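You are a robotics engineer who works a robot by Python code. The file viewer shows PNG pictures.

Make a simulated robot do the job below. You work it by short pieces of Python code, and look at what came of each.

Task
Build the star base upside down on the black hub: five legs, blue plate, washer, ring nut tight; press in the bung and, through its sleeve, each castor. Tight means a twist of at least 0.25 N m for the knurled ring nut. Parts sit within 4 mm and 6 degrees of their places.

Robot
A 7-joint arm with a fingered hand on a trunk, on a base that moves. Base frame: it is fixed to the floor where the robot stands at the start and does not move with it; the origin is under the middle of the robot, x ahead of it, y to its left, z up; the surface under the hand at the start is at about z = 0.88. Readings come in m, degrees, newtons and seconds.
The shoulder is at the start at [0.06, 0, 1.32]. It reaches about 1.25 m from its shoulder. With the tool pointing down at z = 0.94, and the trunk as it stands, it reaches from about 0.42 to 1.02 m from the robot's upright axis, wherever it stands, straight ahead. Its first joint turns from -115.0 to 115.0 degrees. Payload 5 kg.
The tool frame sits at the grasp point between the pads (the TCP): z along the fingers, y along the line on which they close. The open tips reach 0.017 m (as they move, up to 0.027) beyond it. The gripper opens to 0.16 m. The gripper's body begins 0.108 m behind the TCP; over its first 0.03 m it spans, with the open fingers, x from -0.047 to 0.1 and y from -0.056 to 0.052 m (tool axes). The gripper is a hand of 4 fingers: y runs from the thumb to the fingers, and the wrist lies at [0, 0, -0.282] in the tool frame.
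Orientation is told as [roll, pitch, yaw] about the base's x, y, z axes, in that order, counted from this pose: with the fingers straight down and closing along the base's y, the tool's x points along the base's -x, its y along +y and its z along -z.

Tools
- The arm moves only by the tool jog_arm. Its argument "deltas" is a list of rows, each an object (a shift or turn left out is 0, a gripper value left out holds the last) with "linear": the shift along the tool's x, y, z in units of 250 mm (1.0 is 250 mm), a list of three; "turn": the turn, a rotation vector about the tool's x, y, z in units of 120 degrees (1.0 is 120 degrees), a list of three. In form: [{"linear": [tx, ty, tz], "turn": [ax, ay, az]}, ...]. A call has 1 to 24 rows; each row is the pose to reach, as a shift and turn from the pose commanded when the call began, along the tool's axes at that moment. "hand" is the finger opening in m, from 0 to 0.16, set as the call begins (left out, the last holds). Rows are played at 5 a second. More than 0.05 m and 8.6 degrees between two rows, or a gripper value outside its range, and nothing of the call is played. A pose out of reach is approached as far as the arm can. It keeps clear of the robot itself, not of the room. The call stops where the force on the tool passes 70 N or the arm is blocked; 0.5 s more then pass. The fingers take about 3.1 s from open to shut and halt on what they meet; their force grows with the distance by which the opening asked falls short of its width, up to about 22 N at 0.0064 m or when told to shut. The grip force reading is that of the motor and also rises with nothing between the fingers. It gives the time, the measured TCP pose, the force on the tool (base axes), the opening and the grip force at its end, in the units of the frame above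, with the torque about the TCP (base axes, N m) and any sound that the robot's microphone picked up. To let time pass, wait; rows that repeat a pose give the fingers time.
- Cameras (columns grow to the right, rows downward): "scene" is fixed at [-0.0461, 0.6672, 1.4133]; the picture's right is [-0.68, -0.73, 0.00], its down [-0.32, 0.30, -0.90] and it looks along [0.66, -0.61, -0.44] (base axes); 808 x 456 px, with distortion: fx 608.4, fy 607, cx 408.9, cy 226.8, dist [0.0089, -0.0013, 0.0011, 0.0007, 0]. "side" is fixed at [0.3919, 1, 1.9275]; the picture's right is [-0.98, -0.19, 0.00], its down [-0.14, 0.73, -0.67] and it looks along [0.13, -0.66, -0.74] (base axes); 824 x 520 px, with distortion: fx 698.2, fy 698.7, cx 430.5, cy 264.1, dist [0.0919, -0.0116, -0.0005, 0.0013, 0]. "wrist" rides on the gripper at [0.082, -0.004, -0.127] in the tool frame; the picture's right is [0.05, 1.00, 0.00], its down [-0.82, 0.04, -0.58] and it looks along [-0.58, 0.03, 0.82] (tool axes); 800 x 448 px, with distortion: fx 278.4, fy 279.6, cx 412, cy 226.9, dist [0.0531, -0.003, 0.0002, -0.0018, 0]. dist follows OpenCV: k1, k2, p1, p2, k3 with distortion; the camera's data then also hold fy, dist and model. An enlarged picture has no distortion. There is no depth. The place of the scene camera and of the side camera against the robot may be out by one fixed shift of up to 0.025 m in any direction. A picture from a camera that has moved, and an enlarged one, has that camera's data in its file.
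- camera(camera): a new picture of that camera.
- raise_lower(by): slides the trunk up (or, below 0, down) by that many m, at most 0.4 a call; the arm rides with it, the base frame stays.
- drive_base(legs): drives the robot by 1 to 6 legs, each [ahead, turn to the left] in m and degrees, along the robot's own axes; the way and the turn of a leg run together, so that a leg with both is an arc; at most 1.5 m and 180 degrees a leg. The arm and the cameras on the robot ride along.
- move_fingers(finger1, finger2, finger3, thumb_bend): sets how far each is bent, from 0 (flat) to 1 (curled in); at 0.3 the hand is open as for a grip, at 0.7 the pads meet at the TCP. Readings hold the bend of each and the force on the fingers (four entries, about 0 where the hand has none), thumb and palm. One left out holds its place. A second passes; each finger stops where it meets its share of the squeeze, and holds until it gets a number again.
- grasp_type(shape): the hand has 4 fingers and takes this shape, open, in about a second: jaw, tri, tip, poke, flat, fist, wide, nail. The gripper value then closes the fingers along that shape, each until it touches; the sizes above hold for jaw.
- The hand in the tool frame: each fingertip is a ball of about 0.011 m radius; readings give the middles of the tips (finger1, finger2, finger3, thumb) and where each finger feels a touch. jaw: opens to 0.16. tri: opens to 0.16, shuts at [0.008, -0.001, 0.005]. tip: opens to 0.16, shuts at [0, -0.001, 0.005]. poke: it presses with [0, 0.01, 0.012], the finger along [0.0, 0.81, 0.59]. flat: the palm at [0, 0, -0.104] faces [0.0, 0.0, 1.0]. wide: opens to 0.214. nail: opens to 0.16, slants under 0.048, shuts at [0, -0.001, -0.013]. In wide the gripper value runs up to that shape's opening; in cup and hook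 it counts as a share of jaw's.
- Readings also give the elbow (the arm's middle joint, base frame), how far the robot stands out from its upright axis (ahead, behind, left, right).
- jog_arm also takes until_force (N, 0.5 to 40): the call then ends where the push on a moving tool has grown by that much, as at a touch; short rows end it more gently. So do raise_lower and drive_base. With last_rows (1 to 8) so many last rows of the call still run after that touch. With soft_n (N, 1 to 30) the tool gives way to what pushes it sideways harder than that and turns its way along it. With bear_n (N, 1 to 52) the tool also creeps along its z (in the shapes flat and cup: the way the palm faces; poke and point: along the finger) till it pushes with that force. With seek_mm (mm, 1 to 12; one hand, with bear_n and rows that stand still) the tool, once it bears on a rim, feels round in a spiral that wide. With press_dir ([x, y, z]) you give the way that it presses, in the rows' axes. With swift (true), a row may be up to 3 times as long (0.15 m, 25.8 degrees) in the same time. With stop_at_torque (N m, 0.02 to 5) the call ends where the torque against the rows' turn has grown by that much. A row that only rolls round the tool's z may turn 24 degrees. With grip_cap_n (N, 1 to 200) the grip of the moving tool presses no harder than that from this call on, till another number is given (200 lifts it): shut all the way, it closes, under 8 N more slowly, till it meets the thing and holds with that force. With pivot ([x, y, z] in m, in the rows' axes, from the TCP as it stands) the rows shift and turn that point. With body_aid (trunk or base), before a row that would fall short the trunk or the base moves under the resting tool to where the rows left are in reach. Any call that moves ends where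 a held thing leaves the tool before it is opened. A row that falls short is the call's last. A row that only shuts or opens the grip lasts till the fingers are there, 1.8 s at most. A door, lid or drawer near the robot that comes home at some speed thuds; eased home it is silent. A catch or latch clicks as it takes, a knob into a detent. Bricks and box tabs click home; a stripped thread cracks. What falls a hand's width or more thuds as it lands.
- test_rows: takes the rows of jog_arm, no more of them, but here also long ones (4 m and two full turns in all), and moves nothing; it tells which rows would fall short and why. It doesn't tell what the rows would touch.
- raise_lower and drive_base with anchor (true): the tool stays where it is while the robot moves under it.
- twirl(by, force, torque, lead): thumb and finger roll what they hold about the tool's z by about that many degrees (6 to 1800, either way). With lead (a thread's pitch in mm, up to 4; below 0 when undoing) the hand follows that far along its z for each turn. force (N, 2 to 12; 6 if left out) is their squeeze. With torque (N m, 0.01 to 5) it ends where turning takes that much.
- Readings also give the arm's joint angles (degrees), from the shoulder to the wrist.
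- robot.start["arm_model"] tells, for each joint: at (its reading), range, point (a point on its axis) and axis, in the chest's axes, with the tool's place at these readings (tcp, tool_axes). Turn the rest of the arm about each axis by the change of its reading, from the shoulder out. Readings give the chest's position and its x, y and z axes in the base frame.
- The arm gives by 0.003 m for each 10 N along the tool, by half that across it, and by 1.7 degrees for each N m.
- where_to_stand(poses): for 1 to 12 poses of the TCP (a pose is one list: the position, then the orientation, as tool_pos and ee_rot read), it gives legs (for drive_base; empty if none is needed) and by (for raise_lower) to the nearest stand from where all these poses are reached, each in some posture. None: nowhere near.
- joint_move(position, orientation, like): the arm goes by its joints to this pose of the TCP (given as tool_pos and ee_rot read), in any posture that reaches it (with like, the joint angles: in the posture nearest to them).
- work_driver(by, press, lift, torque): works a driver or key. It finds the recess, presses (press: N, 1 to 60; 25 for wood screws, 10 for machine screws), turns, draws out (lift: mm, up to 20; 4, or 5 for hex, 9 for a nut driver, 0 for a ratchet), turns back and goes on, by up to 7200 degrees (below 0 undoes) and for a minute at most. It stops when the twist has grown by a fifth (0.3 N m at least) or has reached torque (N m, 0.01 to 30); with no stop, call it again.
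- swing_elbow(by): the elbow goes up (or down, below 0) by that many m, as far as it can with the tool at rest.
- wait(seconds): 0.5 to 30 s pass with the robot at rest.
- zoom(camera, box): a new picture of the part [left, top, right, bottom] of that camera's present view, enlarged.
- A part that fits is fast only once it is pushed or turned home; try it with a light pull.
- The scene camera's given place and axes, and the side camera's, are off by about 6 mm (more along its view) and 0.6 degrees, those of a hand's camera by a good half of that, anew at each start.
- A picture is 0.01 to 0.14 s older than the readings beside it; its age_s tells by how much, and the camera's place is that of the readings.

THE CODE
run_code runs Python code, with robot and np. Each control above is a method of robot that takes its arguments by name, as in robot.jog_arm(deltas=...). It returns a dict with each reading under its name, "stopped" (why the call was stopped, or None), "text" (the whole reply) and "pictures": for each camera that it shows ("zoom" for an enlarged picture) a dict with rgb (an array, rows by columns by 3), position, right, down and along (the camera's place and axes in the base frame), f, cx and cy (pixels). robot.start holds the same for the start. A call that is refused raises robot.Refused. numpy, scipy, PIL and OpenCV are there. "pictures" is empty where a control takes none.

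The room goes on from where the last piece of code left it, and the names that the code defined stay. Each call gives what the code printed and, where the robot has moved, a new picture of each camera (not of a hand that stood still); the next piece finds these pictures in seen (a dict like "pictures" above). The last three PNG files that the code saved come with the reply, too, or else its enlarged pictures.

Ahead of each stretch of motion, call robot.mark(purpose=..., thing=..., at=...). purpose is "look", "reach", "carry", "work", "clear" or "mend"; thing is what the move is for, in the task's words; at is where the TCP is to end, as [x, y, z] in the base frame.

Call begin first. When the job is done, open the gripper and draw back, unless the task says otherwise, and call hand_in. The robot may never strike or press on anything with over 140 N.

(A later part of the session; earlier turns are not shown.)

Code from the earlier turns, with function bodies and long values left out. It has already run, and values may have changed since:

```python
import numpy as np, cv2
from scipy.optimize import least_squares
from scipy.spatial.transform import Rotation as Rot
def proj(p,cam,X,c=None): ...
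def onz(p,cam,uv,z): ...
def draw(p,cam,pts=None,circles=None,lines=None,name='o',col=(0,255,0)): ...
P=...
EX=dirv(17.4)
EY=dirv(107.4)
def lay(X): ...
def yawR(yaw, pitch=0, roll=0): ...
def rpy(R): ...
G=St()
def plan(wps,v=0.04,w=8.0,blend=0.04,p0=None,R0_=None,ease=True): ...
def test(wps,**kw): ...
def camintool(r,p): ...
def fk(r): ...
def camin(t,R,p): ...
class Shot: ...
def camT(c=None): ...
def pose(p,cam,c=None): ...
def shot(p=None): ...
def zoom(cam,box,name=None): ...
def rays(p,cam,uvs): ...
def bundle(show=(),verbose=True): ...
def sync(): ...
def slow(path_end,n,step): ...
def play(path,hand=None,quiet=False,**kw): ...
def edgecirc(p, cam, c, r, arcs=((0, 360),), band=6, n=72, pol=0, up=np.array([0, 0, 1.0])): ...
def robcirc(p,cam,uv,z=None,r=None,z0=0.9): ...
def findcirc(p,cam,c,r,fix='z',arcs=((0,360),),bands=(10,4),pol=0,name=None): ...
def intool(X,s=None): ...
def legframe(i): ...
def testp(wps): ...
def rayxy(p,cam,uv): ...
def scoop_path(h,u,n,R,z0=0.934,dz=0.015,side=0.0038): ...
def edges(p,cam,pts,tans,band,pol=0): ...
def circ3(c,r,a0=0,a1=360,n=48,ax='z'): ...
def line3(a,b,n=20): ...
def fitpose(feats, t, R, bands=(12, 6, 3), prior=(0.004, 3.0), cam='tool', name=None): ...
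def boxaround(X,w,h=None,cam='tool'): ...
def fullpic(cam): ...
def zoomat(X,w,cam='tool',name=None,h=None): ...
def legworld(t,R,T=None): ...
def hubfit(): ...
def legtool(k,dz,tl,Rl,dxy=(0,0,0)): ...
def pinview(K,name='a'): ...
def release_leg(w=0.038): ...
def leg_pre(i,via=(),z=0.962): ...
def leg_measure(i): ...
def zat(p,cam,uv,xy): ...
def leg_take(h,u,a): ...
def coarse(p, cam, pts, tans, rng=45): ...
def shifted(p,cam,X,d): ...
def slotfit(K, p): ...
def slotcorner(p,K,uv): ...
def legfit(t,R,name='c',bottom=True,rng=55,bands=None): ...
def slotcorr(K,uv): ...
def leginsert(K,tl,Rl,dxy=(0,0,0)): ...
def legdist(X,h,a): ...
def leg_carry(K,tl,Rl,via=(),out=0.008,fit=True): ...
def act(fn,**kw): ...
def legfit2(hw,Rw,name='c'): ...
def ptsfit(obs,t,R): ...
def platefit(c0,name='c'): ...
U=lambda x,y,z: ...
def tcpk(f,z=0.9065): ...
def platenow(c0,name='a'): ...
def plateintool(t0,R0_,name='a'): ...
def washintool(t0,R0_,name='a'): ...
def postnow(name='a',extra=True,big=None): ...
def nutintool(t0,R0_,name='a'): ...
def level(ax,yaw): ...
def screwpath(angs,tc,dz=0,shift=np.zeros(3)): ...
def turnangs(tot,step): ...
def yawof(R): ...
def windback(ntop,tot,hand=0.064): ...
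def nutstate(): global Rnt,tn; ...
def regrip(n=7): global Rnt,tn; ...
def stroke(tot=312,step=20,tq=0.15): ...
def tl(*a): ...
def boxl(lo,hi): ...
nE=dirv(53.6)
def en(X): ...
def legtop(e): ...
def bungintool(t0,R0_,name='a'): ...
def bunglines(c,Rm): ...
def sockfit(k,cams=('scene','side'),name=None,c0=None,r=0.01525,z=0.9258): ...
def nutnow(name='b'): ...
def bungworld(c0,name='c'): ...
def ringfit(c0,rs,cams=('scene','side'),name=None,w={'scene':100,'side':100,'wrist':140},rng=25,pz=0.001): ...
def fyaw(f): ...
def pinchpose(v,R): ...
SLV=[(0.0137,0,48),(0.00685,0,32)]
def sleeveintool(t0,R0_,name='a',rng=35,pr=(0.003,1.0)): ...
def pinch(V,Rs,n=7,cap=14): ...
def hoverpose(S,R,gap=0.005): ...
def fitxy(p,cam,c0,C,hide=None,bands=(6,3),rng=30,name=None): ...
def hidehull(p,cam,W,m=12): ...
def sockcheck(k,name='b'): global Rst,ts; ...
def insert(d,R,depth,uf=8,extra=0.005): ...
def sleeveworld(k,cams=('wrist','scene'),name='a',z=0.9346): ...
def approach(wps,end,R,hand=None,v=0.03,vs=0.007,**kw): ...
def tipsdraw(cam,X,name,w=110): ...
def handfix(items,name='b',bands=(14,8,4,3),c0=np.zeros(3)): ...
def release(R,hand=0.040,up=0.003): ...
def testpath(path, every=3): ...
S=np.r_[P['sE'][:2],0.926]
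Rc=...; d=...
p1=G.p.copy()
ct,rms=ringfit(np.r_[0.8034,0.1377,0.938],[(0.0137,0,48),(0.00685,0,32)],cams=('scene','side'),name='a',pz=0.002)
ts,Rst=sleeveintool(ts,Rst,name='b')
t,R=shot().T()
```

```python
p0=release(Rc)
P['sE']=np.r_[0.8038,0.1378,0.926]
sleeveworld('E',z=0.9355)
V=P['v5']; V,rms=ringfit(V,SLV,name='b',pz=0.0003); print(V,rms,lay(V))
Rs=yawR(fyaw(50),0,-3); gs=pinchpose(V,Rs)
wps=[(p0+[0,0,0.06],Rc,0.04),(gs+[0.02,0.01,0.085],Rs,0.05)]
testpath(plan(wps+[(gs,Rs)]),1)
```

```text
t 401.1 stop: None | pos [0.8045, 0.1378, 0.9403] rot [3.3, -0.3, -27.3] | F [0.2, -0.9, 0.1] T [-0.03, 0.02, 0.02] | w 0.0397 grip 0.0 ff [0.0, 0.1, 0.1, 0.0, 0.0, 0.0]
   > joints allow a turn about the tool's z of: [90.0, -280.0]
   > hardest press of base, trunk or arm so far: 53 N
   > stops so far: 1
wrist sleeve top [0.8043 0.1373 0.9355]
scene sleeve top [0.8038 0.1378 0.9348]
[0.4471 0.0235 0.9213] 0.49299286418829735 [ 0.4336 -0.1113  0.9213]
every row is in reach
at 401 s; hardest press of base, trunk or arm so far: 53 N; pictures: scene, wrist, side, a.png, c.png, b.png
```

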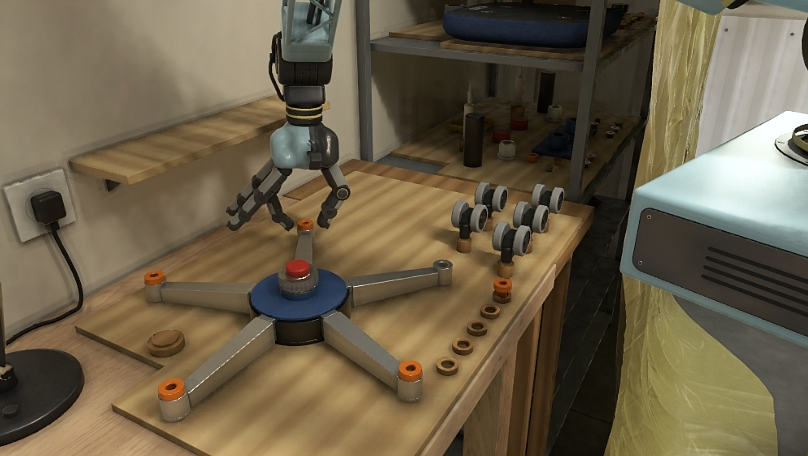

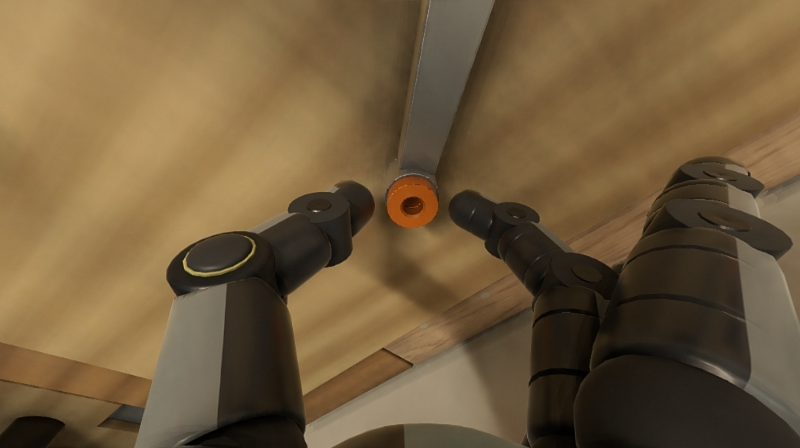

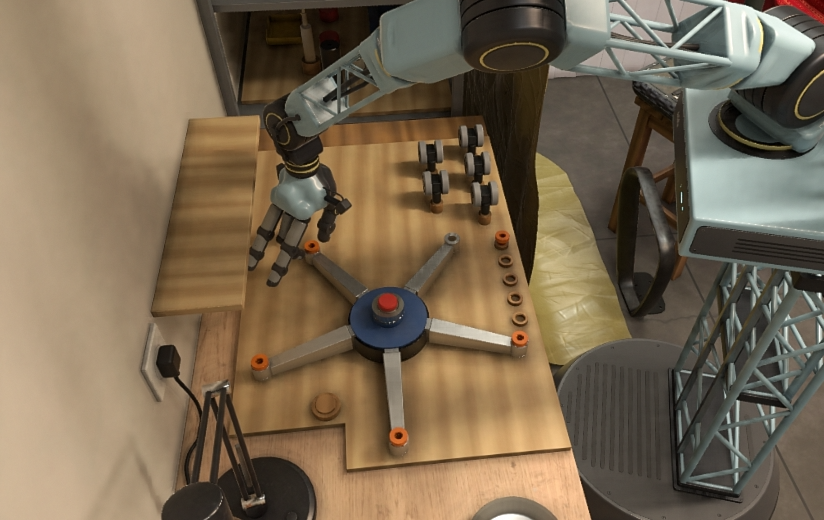

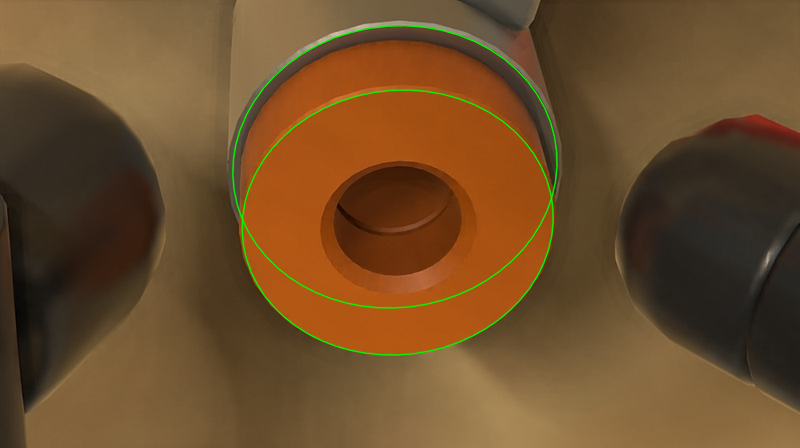

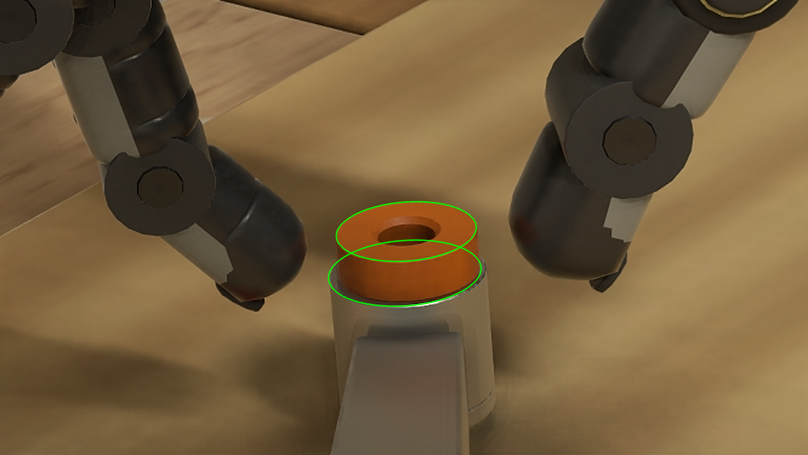

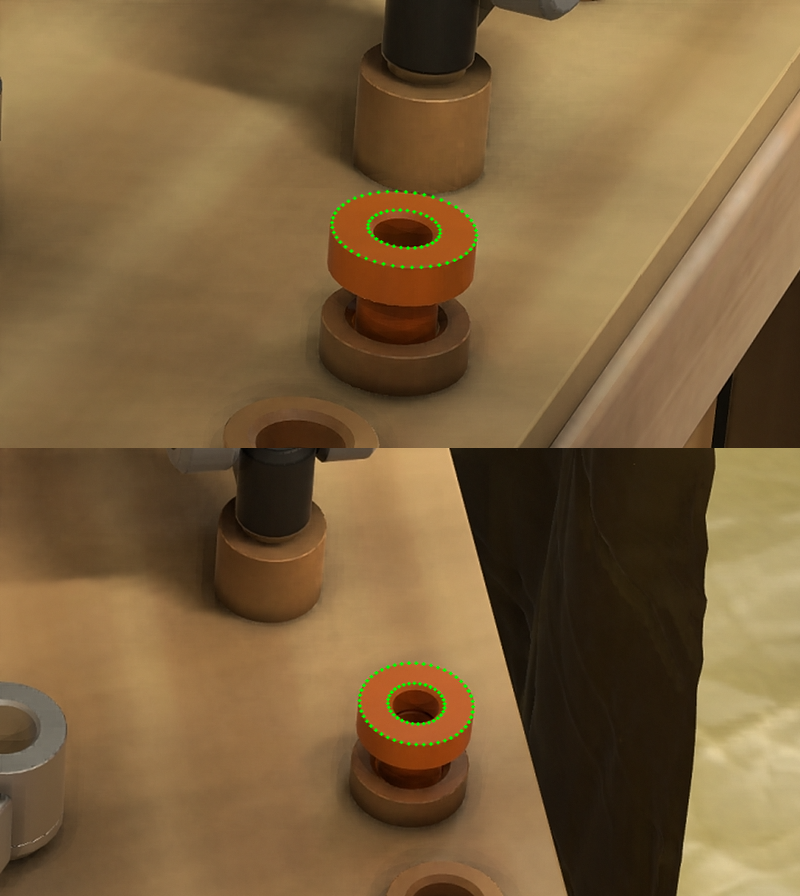

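```python
robot.mark(purpose='reach',thing='sleeve',at=gs.tolist())
r=approach(wps,gs,Rs,hand=0.040,v=0.035,vs=0.006)
if not r['stopped']:
    ts,Rst=pinch(V,Rs,cap=10)
```

```text
t 405.9 stop: None | pos [0.4461, 0.023, 0.9206] rot [3.1, 0.0, -22.5] | F [-0.1, -0.4, 0.3] T [0.02, 0.0, 0.03] | w 0.0397 grip 0.2 ff [0.1, 0.1, 0.0, 0.1, 0.1, 0.0]
   > joints allow a turn about the tool's z of: [330.0, -200.0]
   > hardest press of base, trunk or arm so far: 53 N
   > stops so far: 1
correct [-0.3435  2.7574  1.0688] 0.24470425260978018
t 407.7 stop: None | pos [0.4456, 0.0253, 0.9224] rot [3.1, 0.0, -22.5] | F [0.3, -0.5, -0.5] T [0.01, -0.01, -0.02] | w 0.0219 grip 9.7 ff [0.0, 8.5, 0.0, 0.0, 9.2, 0.0]
   > mean force: [-0.15, -0.2, 0.23]
   > touch: [-, [-0.0022, 0.0139, 0.0056], -, [0.0013, -0.013, 0.0054]]
   > joints allow a turn about the tool's z of: [320.0, -200.0]
   > hardest press of base, trunk or arm so far: 53 N
   > stops so far: 1
[[0.0301, 0.0997, 0.002], [-0.0003, 0.0213, 0.006], [-0.0304, 0.108, -0.0006], [-0.0004, -0.0235, 0.0046]] [None, [-0.0022, 0.0139, 0.0056], None, [0.0013, -0.013, 0.0054]]
sleeve in tool [-0.0005  0.001  -0.0008] axis [-0.0004  0.067  -0.9977] rms 0.33
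at 408 s; hardest press of base, trunk or arm so far: 53 N; pictures: scene, wrist, side, a.png
```

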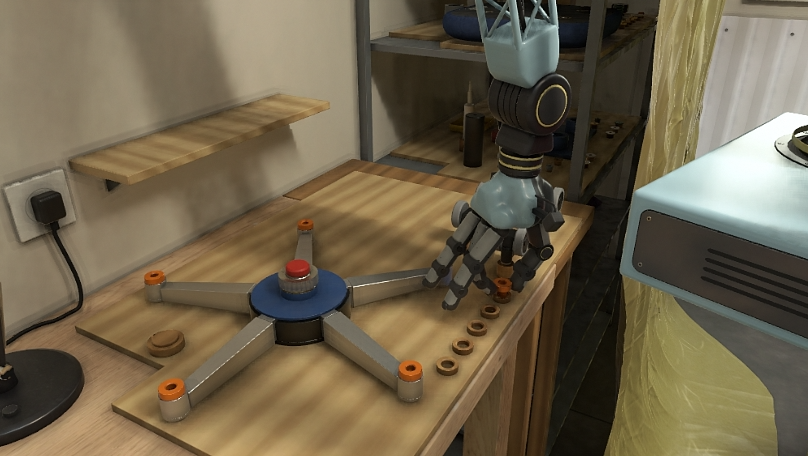

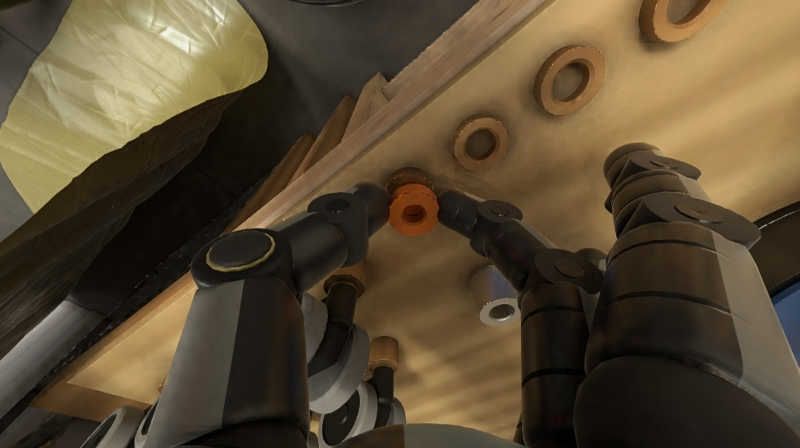

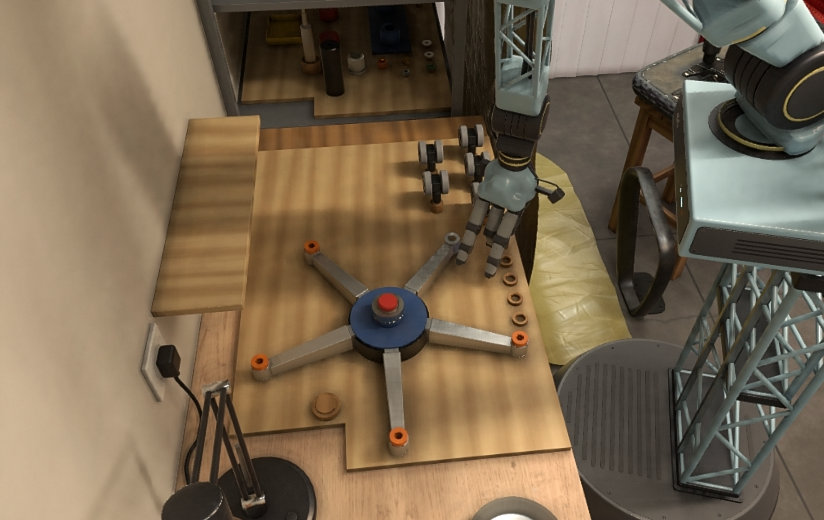

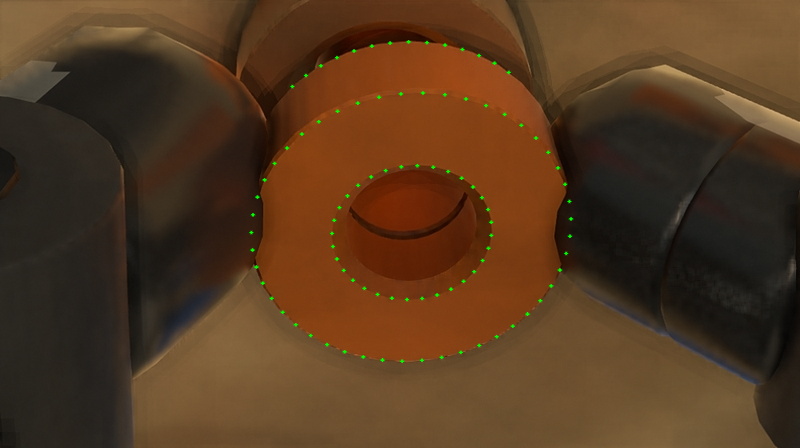

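```python
sync(); G.R=Rs; p0=G.p.copy()
S=np.r_[sockfit('D')[:2],0.926]; P['sD']=S
Rc=level(Rst[:,2],fyaw(8)); hp=hoverpose(S,Rc,0.006); print(hp,rpy(Rc))
robot.mark(purpose='carry',thing='sleeve',at=hp.tolist())
path=plan([(p0+[0,0,0.02],Rs,0.004),(p0+[0,0,0.06],Rs,0.02),(hp+[0,0,0.022],Rc,0.015),(hp,Rc)],v=0.018,w=7)
if testpath(path,1):
    r=play(path); d=sockcheck('D')
```

```text
D [0.5456 0.0524 0.9258] [ 0.5363 -0.1132  0.9258] along 1.9 across 3.3 rms 1.25 [ 4.9 -6.8  0. ]
[0.5445 0.0524 0.9602] [  3.8443  -0.025  -64.6008]
every row is in reach
t 410.6 stop: None | pos [0.5454, 0.0537, 0.9614] rot [4.0, 0.1, -64.4] | F [0.6, -0.2, 0.7] T [0.03, 0.02, 0.01] | w 0.0219 grip 10.3 ff [0.0, 8.8, 0.0, 0.1, 9.1, 0.1]
   > touch: [-, [-0.0021, 0.014, 0.0055], -, [0.0011, -0.012, 0.0048]]
   > joints allow a turn about the tool's z of: [80.0, -310.0]
   > hardest press of base, trunk or arm so far: 53 N
   > stops so far: 1
sleeve in tool [-0.0004  0.001  -0.0008] axis [-0.0004  0.0637 -0.998 ] rms 0.24
socket seen [0.5469 0.0528 0.926 ] rms 1.11 bottom [0.5473 0.053  0.9325] axis [-0.005  -0.0024  1.    ] offset mm [-0.3 -0.2 -6.5]
at 411 s; hardest press of base, trunk or arm so far: 53 N; pictures: scene, wrist, side, a.png, b.png, c.png
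```

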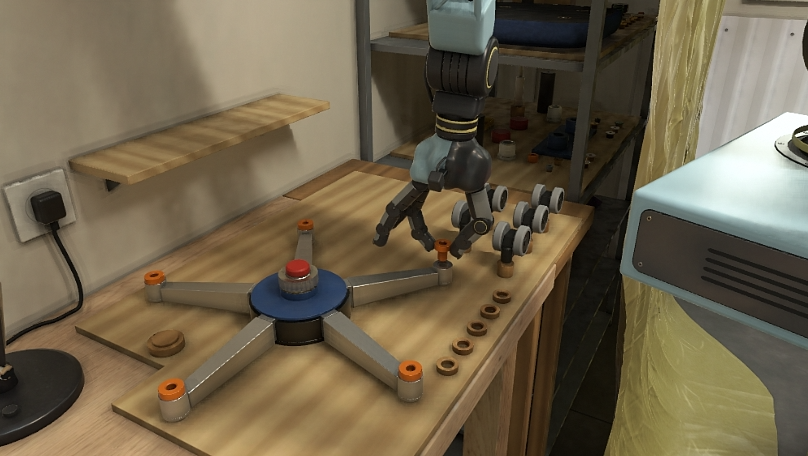

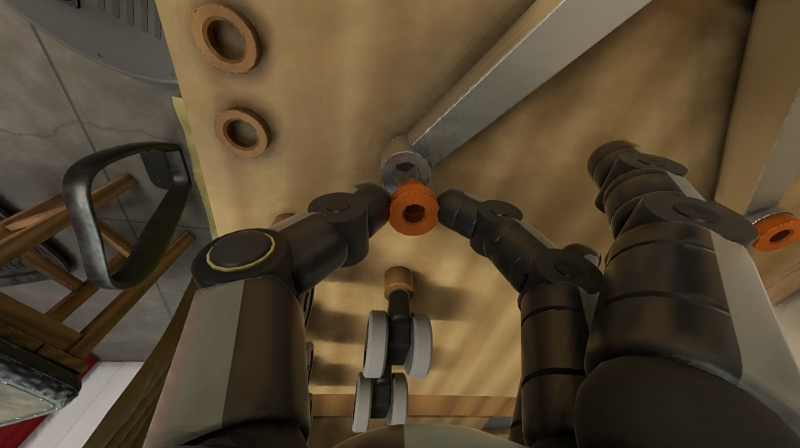

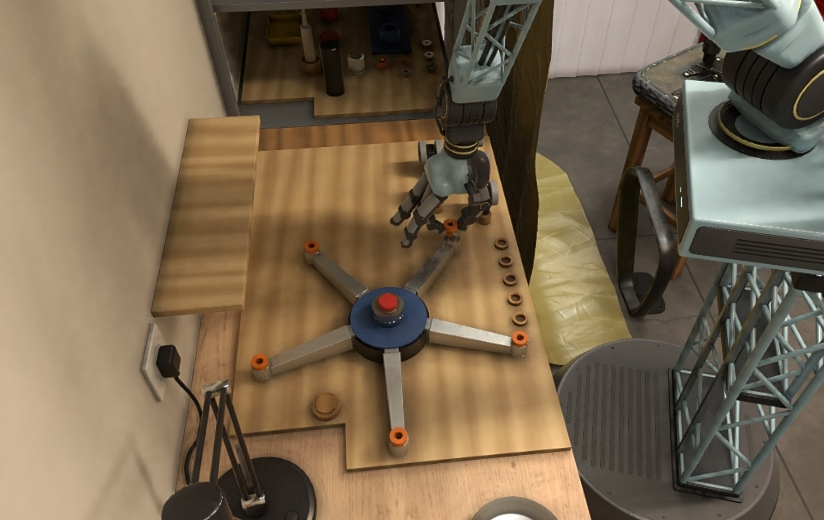

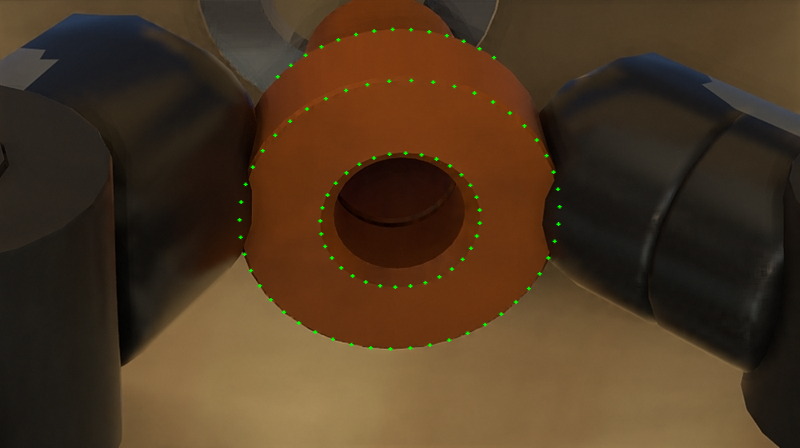

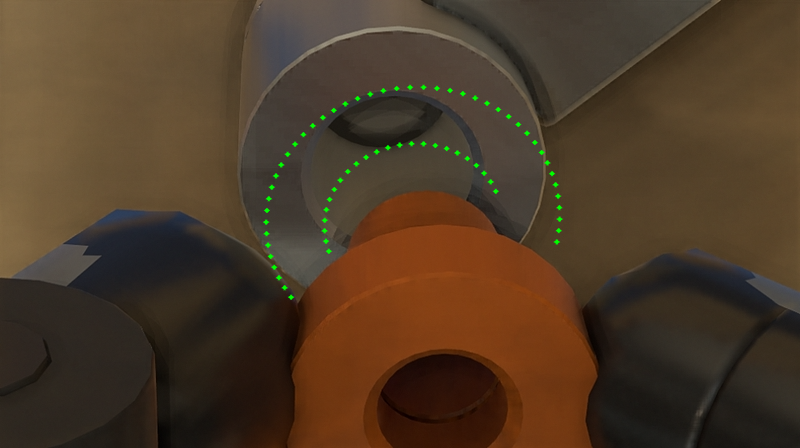

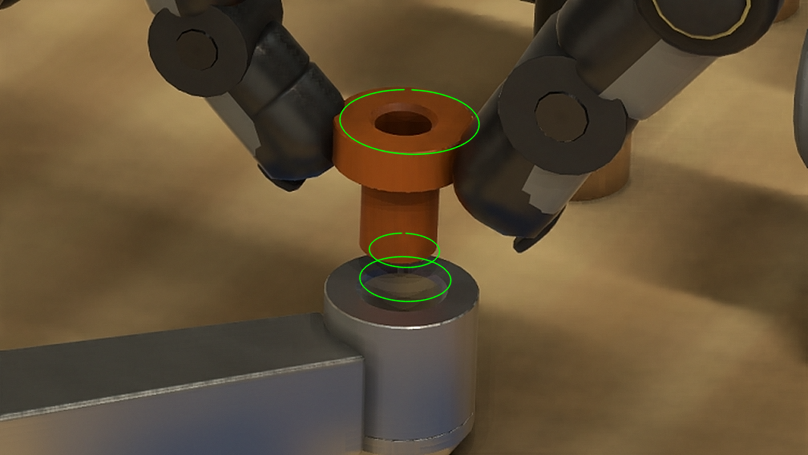

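```python
P['sD']=np.r_[0.5429,0.056,0.926]; S=P['sD']; d=sockcheck('D')
```

```text
sleeve in tool [-0.0005  0.001  -0.0007] axis [ 0.001   0.064  -0.9979] rms 0.33
socket seen [0.5423 0.0568 0.926 ] rms 0.68 bottom [0.5473 0.0529 0.9324] axis [-0.0053 -0.0009  1.    ] offset mm [-5.   3.9 -6.4]
at 411 s; hardest press of base, trunk or arm so far: 53 N; pictures: a.png, b.png, c.png
```

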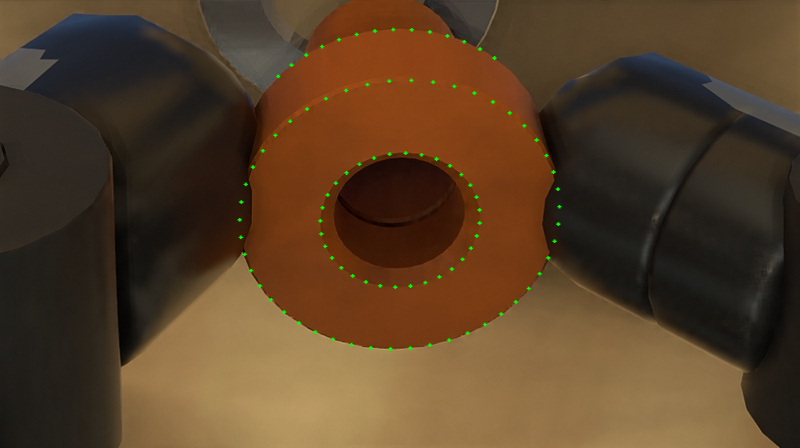

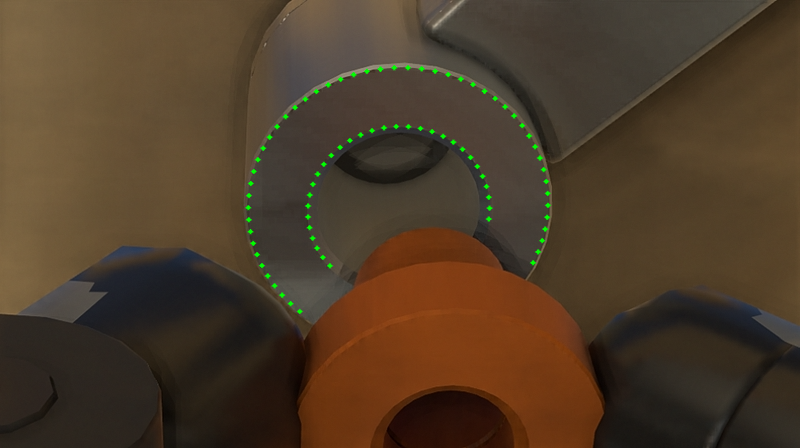

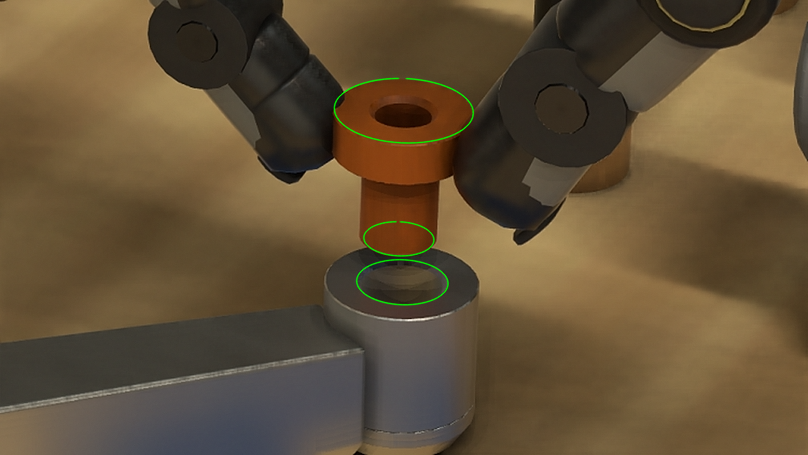

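```python
robot.mark(purpose='carry',thing='sleeve',at=(np.array(G.r['tool_pos'])+d-[0,0,0.016]).tolist())
r=insert(d,Rc,0.016,uf=5,extra=0.0)
zoomat(S+[0,0,0.01],110,'scene','a'); zoomat(S,150,'wrist','b')
```

```text
t 412.6 stop: None | pos [0.5409, 0.0568, 0.9364] rot [4.0, 0.1, -64.4] | F [-0.2, 0.8, 0.3] T [0.0, -0.01, 0.0] | w 0.0218 grip 10.4 ff [0.0, 8.5, 0.1, 0.0, 9.4, 0.0]
   > touch: [-, [-0.0025, 0.0134, 0.0065], -, [0.0009, -0.0134, 0.0049]]
   > joints allow a turn about the tool's z of: [90.0, -310.0]
   > hardest press of base, trunk or arm so far: 53 N
   > stops so far: 1
at 413 s; hardest press of base, trunk or arm so far: 53 N; pictures: scene, wrist, side, a.png, b.png
```

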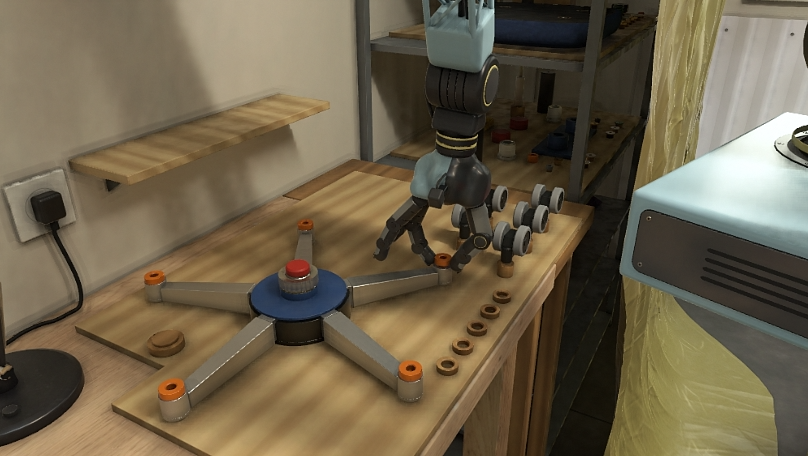

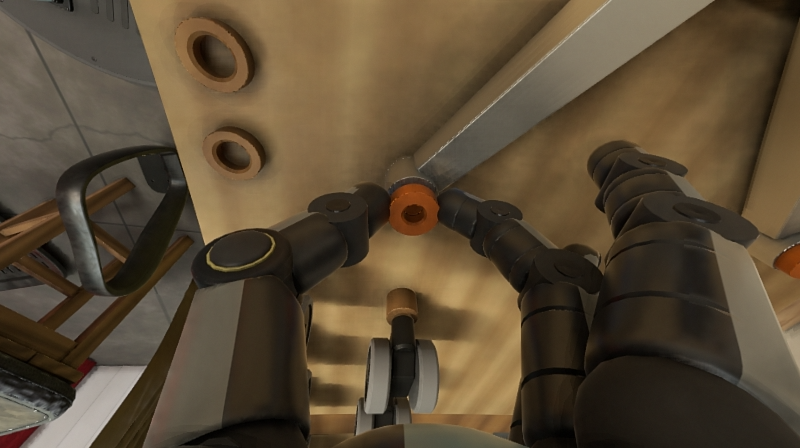

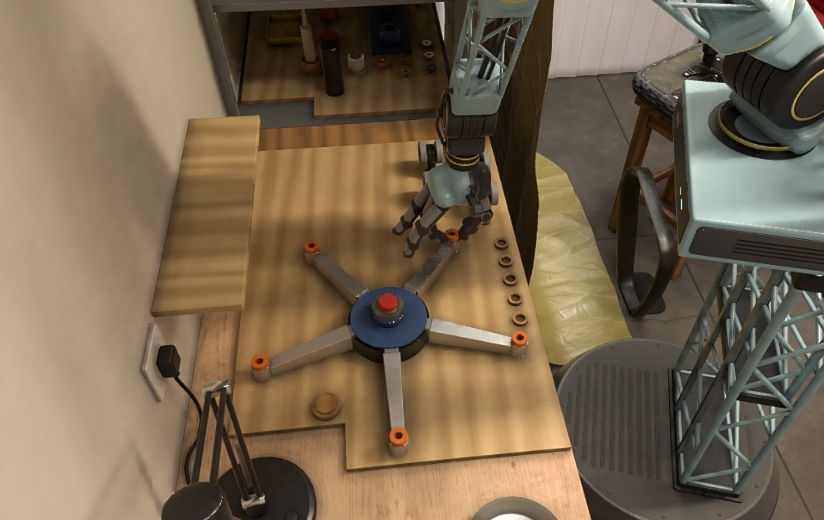

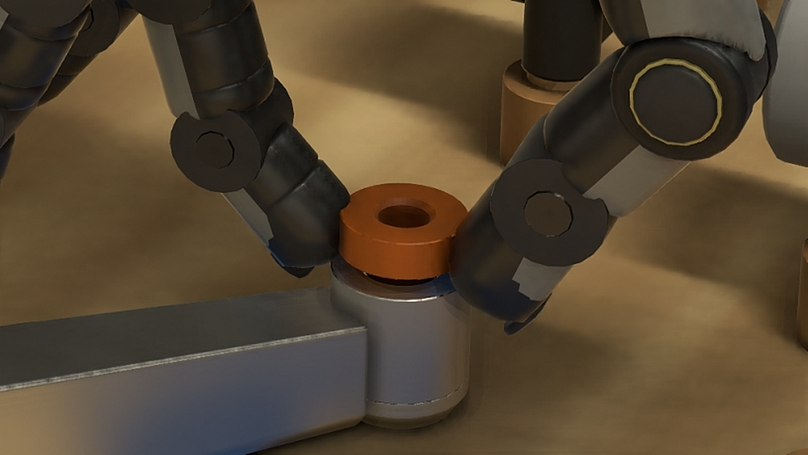

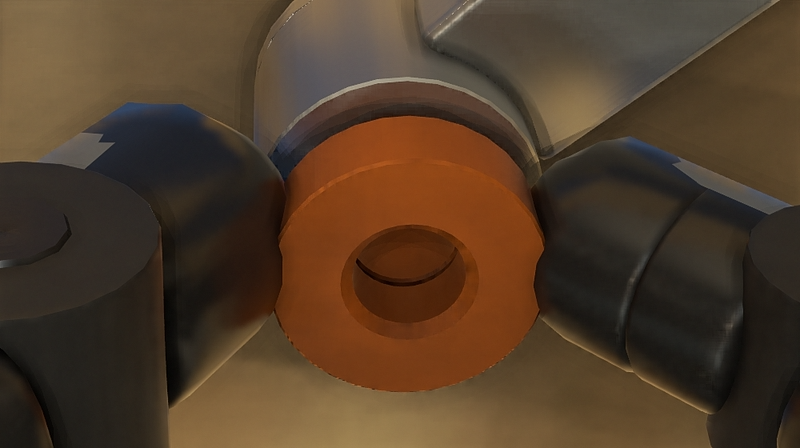

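```python
p0=release(Rc)
sleeveworld('D',z=0.9355,cams=('wrist',))
zoomat(U(0.50,-0.27,0.955),190,'scene','b'); zoomat(U(0.551,-0.24,0.95),260,'wrist','c')
```

```text
t 414.7 stop: None | pos [0.5405, 0.058, 0.9405] rot [4.1, 0.1, -64.4] | F [-0.5, 0.0, -1.4] T [-0.02, 0.01, 0.01] | w 0.0391 grip 0.1 ff [0.0, 0.0, 0.1, 0.0, 0.0, 0.0]
   > joints allow a turn about the tool's z of: [90.0, -310.0]
   > hardest press of base, trunk or arm so far: 53 N
   > stops so far: 1
wrist sleeve top [0.5429 0.0571 0.9361]
at 415 s; hardest press of base, trunk or arm so far: 53 N; pictures: scene, wrist, side, a.png, b.png, c.png
```

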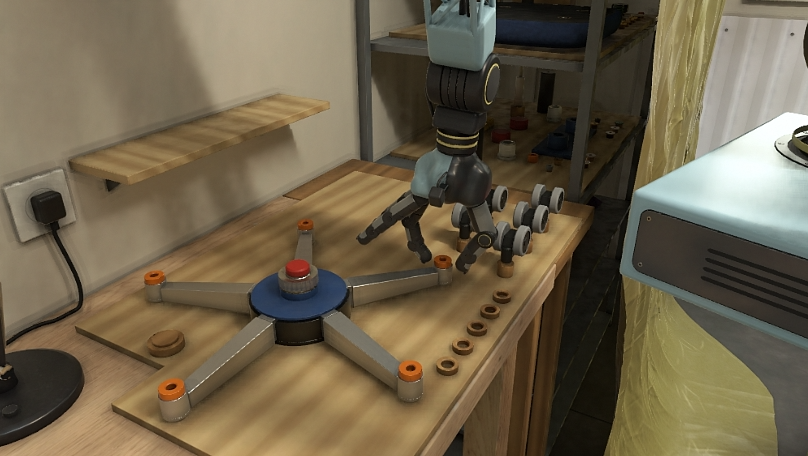

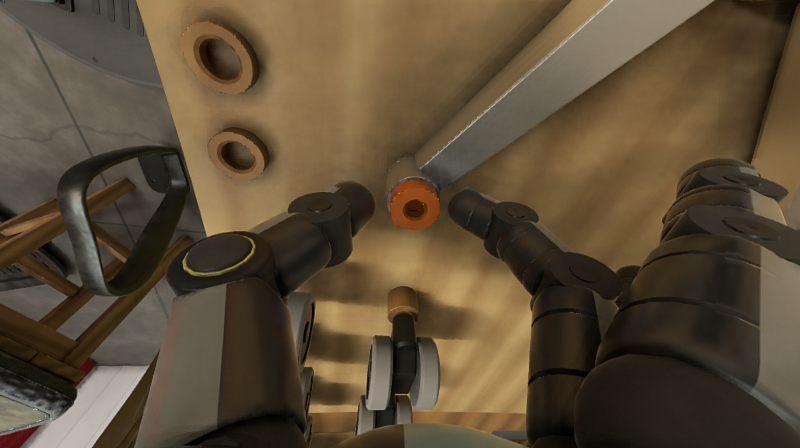

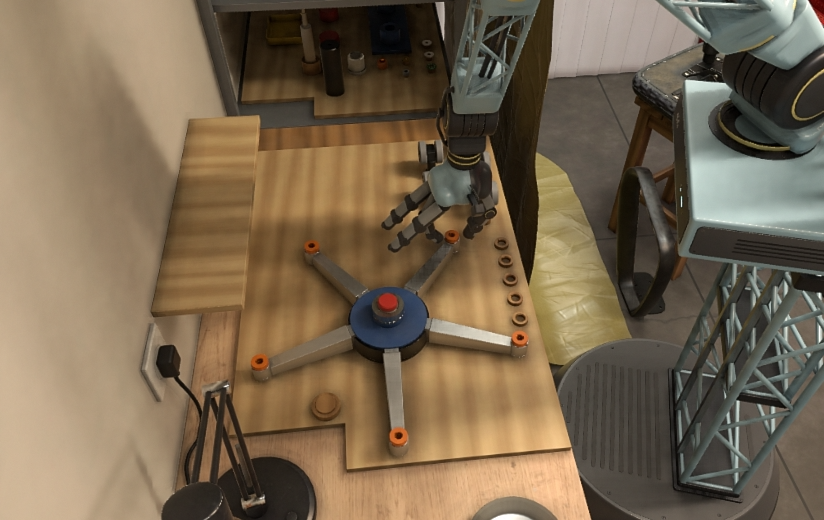

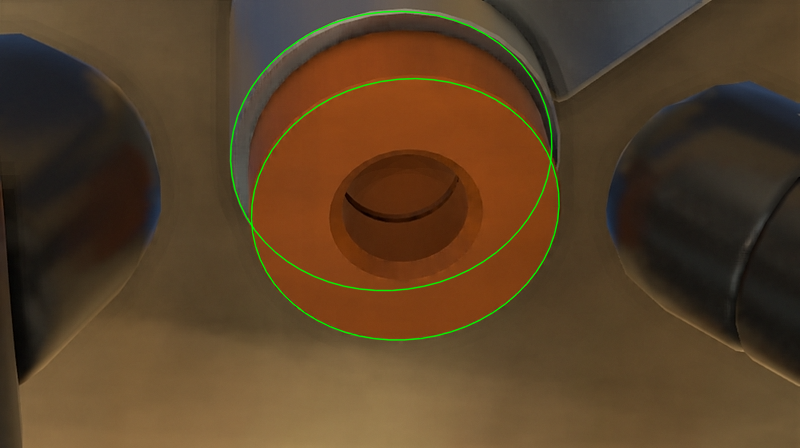

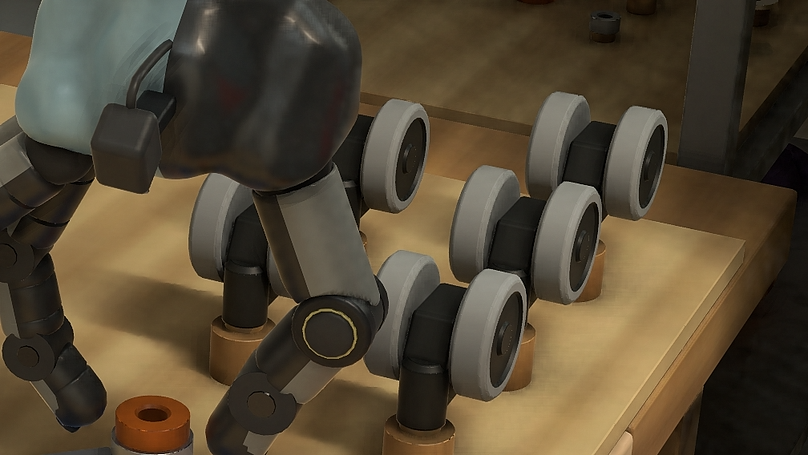

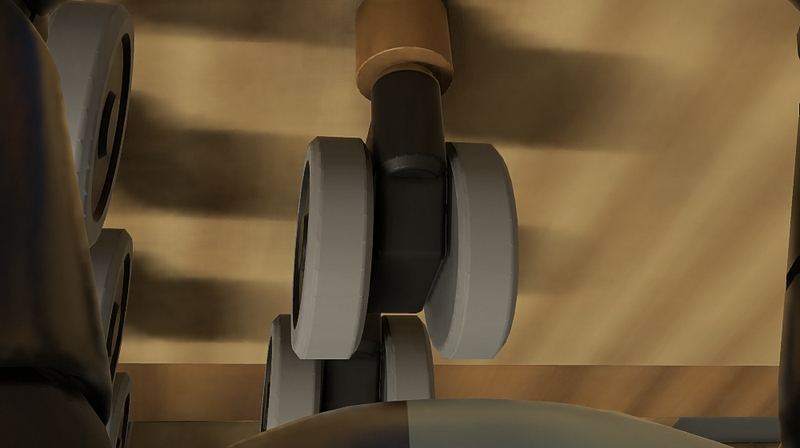

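```python
pa=zoomat(U(0.457,-0.195,0.945),135,'scene','a'); pb=zoomat(U(0.551,-0.24,0.95),260,'wrist','b'); pc=zoomat(U(0.5,-0.27,0.95),200,'side','c')
```

```text
at 415 s; hardest press of base, trunk or arm so far: 53 N; pictures: a.png, b.png, c.png
```

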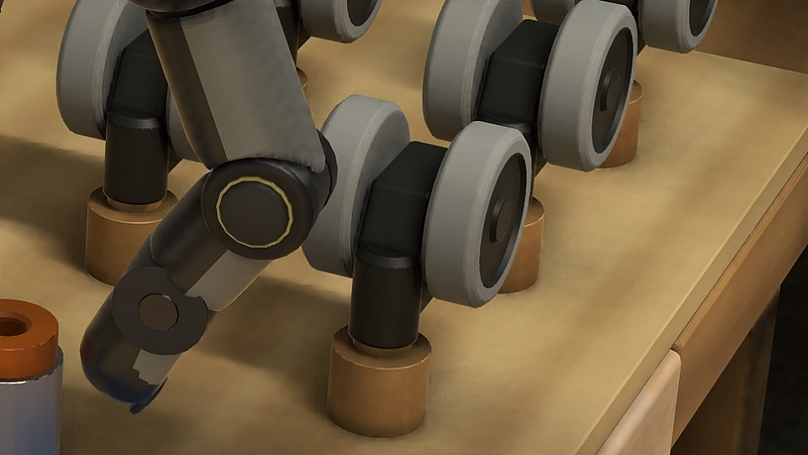

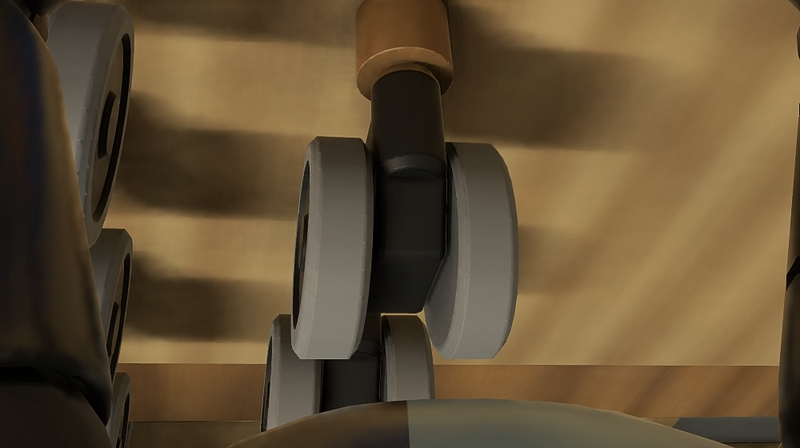

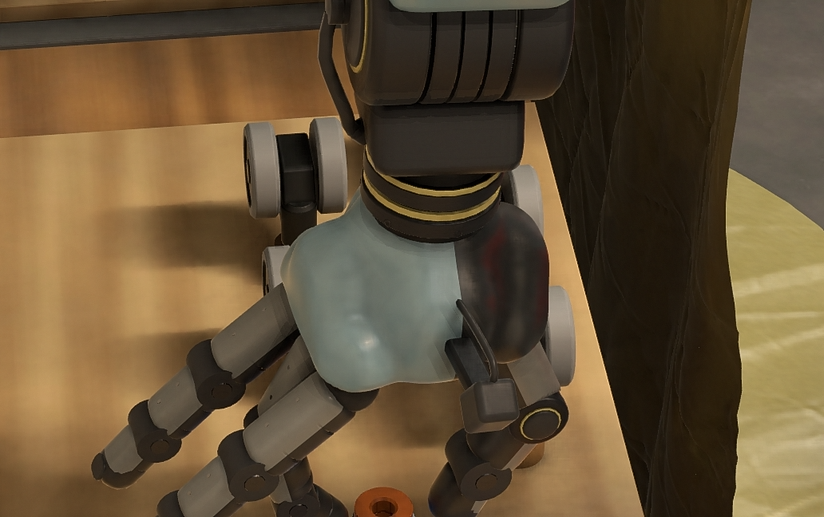

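```python
from scipy.spatial import ConvexHull
CP=dict(a=0.018,h=0.050,Rw=0.025,yi=0.0105,yo=0.025,ch=0.002,rb=0.0094,hb=0.026,rd=0.0195,ls=0.022,rs=0.0053)
def cprims(q,stem=False):
    # list of (centre, axis index, [(offset,radius)...])
    L=[(np.array([q['a'],0,q['h']]),1,[(s*q['yi'],q['Rw']-q['ch']),(s*(q['yi']+q['ch']),q['Rw']),(s*(q['yo']-q['ch']),q['Rw']),(s*q['yo'],q['Rw']-q['ch'])]) for s in (1,-1)]
    L.append((np.zeros(3),2,[(0,q['rb']),(q['hb'],q['rb'])]))
    if stem: L.append((np.zeros(3),2,[(-q['ls']+0.001,q['rs']),(0,q['rs'])]))
    return L
def ringpts(c,ax,o,r,an):
    e=np.zeros((len(an),3)); i,j=[(1,2),(0,2),(0,1)][ax]; e[:,i]=np.cos(an); e[:,j]=np.sin(an); X=c+r*e; X[:,ax]+=o; return X
def inside(X,q,m=0.0006):
    w=(np.hypot(X[...,0]-q['a'],X[...,2]-q['h'])<q['Rw']-m)&(np.abs(X[...,1])>q['yi']+m)&(np.abs(X[...,1])<q['yo']-m)&(np.hypot(X[...,0]-q['a'],X[...,2]-q['h'])+np.abs(np.abs(X[...,1])-(q['yi']+q['yo'])/2)<q['Rw']+(q['yo']-q['yi'])/2-q['ch']-1.5*m)
    b=(np.hypot(X[...,0],X[...,1])<q['rb']-m)&(X[...,2]>m)&(X[...,2]<q['hb'])
    k=(np.abs(X[...,1])<0.009)&(X[...,2]>q['hb'])&(X[...,2]<q['h']+0.010)&(X[...,0]>-0.008+(X[...,2]-q['hb'])*0.35)&(X[...,0]<q['a']+0.01)
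    return w|b|k
def csil(q,o,stem=False,step=0.003):
    # silhouette samples as (prim, ring1, angle1, ring2, angle2, frac), seen from o (castor frame)
    an=np.linspace(0,2*np.pi,72,endpoint=False); out=[]
    for pi,(c,ax,rg) in enumerate(cprims(q,stem)):
        X=np.concatenate([ringpts(c,ax,o_,r_,an) for o_,r_ in rg]); m=X.mean(0)-o; m/=np.linalg.norm(m); u=np.cross(m,[0.3,0.5,0.8]); u/=np.linalg.norm(u); v=np.cross(m,u)
        D=X-o; uv=np.c_[D@u,D@v]/(D@m)[:,None]; hv=ConvexHull(uv).vertices; acc=0
        for i,j in zip(hv,np.roll(hv,-1)):
            l=np.linalg.norm(X[i]-X[j]); st=step*(0.6 if pi>=2 else 1)
            while acc<l:
                if not(pi==2 and i//72==1 and j//72==1) and not(pi==3 and i//72==1 and j//72==1): out.append((pi,i//72,an[i%72],j//72,an[j%72],acc/l))
                acc+=st
            acc-=l
    sg=0 if o[1]>0 else 1
    if abs(o[1])>q['yo']+0.25*np.hypot(o[0]-q['a'],o[2]-q['h']):
        for a_ in an[::2]: out.append((sg,4,a_,4,a_+0.05,0))
    X,T=cpts(q,out,stem); s=np.linspace(0.0015,0.09,90); D=(o-X); D/=np.linalg.norm(D,axis=1)[:,None]
    vis=~inside(X[:,None]+s[None,:,None]*D[:,None],q).any(1)
    return [a for a,k in zip(out,vis) if k]
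def cpts(q,S_,stem=False):
    L=cprims(q,stem); X=[];T=[]
    for pi,r1,a1,r2,a2,fr in S_:
        c,ax,rg=L[pi]; rg=rg+[(rg[-1][0],q['rd'])]
        A=ringpts(c,ax,*rg[r1],np.array([a1]))[0]; B=ringpts(c,ax,*rg[r2],np.array([a2]))[0]; X.append(A+fr*(B-A)); T.append((B-A)/np.linalg.norm(B-A))
    return np.array(X),np.array(T)
RK=np.c_[-EY,EX,[0,0,1]]
def cfeat(p,cam,t,R,q=None,stem=False,hide=None):
    q=q or CP; o=(pose(p,cam)[1]-t)@R; S_=csil(q,o,stem); X,T=cpts(q,S_,stem)
    if hide is not None:
        k=~hide(proj(p,cam,X@R.T+t)); X,T=X[k],T[k]; S_=[a for a,b in zip(S_,k) if b]
    return X,T,S_
h3=onz(pa,'scene',(381,347),0.912); print(lay(h3))
t3=np.r_[h3[:2],0.916]; X,T,_=cfeat(pa,'scene',t3,RK); draw(pa,'scene',pts=X@RK.T+t3,circles=[(h3,0.0136),(np.r_[h3[:2],0.8923],0.0136)],name='a')
h1=onz(pb,'wrist',(405,75),0.912); print(lay(h1))
t1=np.r_[h1[:2],0.916]; X,T,_=cfeat(pb,'wrist',t1,RK); draw(pb,'wrist',pts=X@RK.T+t1,circles=[(h1,0.0136),(np.r_[h1[:2],0.8923],0.0136)],name='b')
```

```text
[ 0.4576 -0.1865  0.912 ]
[ 0.5524 -0.229   0.912 ]
at 415 s; hardest press of base, trunk or arm so far: 53 N; pictures: a.png, b.png
```

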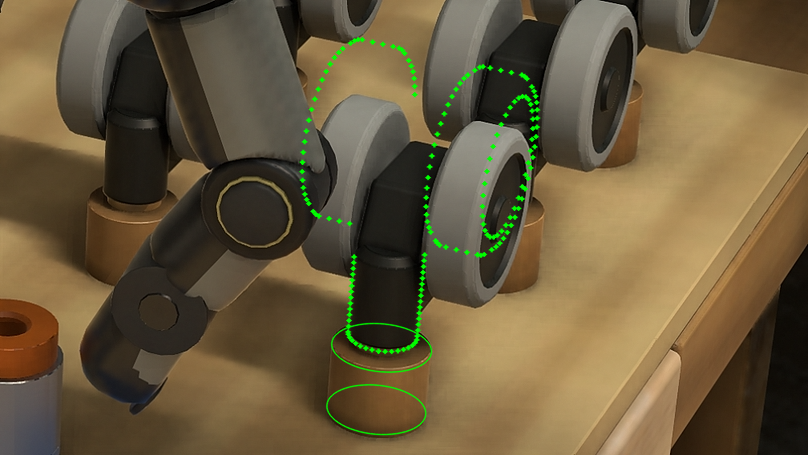

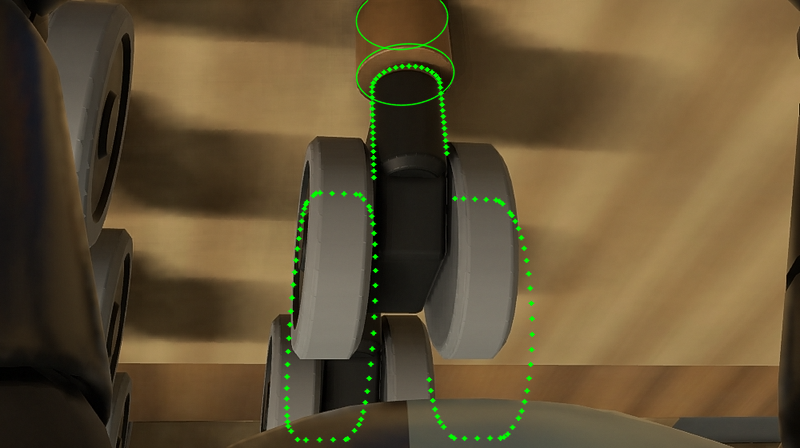

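```python
def polyhide(polys):
    return lambda uv:np.array([any(cv2.pointPolygonTest(np.array(pl,np.float32),(float(u[0]),float(u[1])),False)>=0 for pl in polys) for u in uv])
def shapefit(views,poses,q,keys,bands=(14,8,5,3),pri=(0.0015,0.0015,0.0007,2,3,4)):
    pri=np.r_[pri[:3],np.radians(pri[3:])]; n=len(poses); v=np.zeros(len(keys)+6*n); q0=dict(q)
    def cur(v):
        qq=dict(q0); qq.update({k:q0[k]+v[i] for i,k in enumerate(keys)}); w=v[len(keys):].reshape(n,6)
        return qq,[(t+R@a[:3],R@Rot.from_rotvec(a[3:]).as_matrix()) for (t,R),a in zip(poses,w)]
    for b in bands:
        qq,ps=cur(v); M=[]
        for i,p,cam,hide in views:
            t,R=ps[i]; X,T,S_=cfeat(p,cam,t,R,qq,hide=hide); e,nn,ok=edges(p,cam,X@R.T+t,T@R.T,b); M.append((i,p,cam,[a for a,k in zip(S_,ok) if k],e[ok],nn[ok]))
        def res(v):
            qq,ps=cur(v)
            return np.concatenate([((proj(p,cam,cpts(qq,S_)[0]@ps[i][1].T+ps[i][0])-e)*nn).sum(1) for i,p,cam,S_,e,nn in M]+[v[:len(keys)]/0.003,v[len(keys):]/np.tile(pri,n)])
        s=least_squares(res,v,loss='cauchy',f_scale=max(1,b/4),x_scale=1e-3,max_nfev=12); v=s.x
    qq,ps=cur(v); print('rms',np.median(np.abs(s.fun))); return qq,ps
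CP.update(h=0.035,a=0.018)
hide3=polyhide([[(140,0),(275,0),(340,140),(338,190),(290,260),(130,420),(75,350),(200,165)]])
hide1=polyhide([[(155,20),(275,0),(340,140),(338,190),(290,260),(130,420),(75,350),(160,215),(200,165)]])
t3=np.r_[h3[:2],0.9165]; t1=np.r_[h1[:2],0.9165]
views=[(0,pa,'scene',hide3),(1,pb,'wrist',None),(1,pa,'scene',hide1)]
q,ps=shapefit(views,[(t3,RK),(t1,RK)],CP,['a','h','Rw','yi','yo','ch','rb','rd'])
print({k:round(v*1000,1) for k,v in q.items()})
for t,R in ps: print(lay(t),np.degrees(Rot.from_matrix(RK.T@R).as_rotvec()))
draw(pa,'scene',pts=np.concatenate([cfeat(pa,'scene',t,R,q)[0]@R.T+t for t,R in ps]),name='a'); t,R=ps[1]; draw(pb,'wrist',pts=cfeat(pb,'wrist',t,R,q)[0]@R.T+t,name='b')
```

```text
rms 0.4249686867431801
{'a': np.float64(18.8), 'h': np.float64(32.3), 'Rw': np.float64(25.0), 'yi': np.float64(9.9), 'yo': np.float64(25.2), 'ch': np.float64(2.2), 'rb': np.float64(9.3), 'hb': 26.0, 'rd': np.float64(19.5), 'ls': 22.0, 'rs': 5.3}
[ 0.4576 -0.1865  0.9168] [ 0.2981 -0.1337  1.3272]
[ 0.5522 -0.2295  0.917 ] [0.2678 0.0339 1.3133]
at 415 s; hardest press of base, trunk or arm so far: 53 N; pictures: a.png, b.png
```

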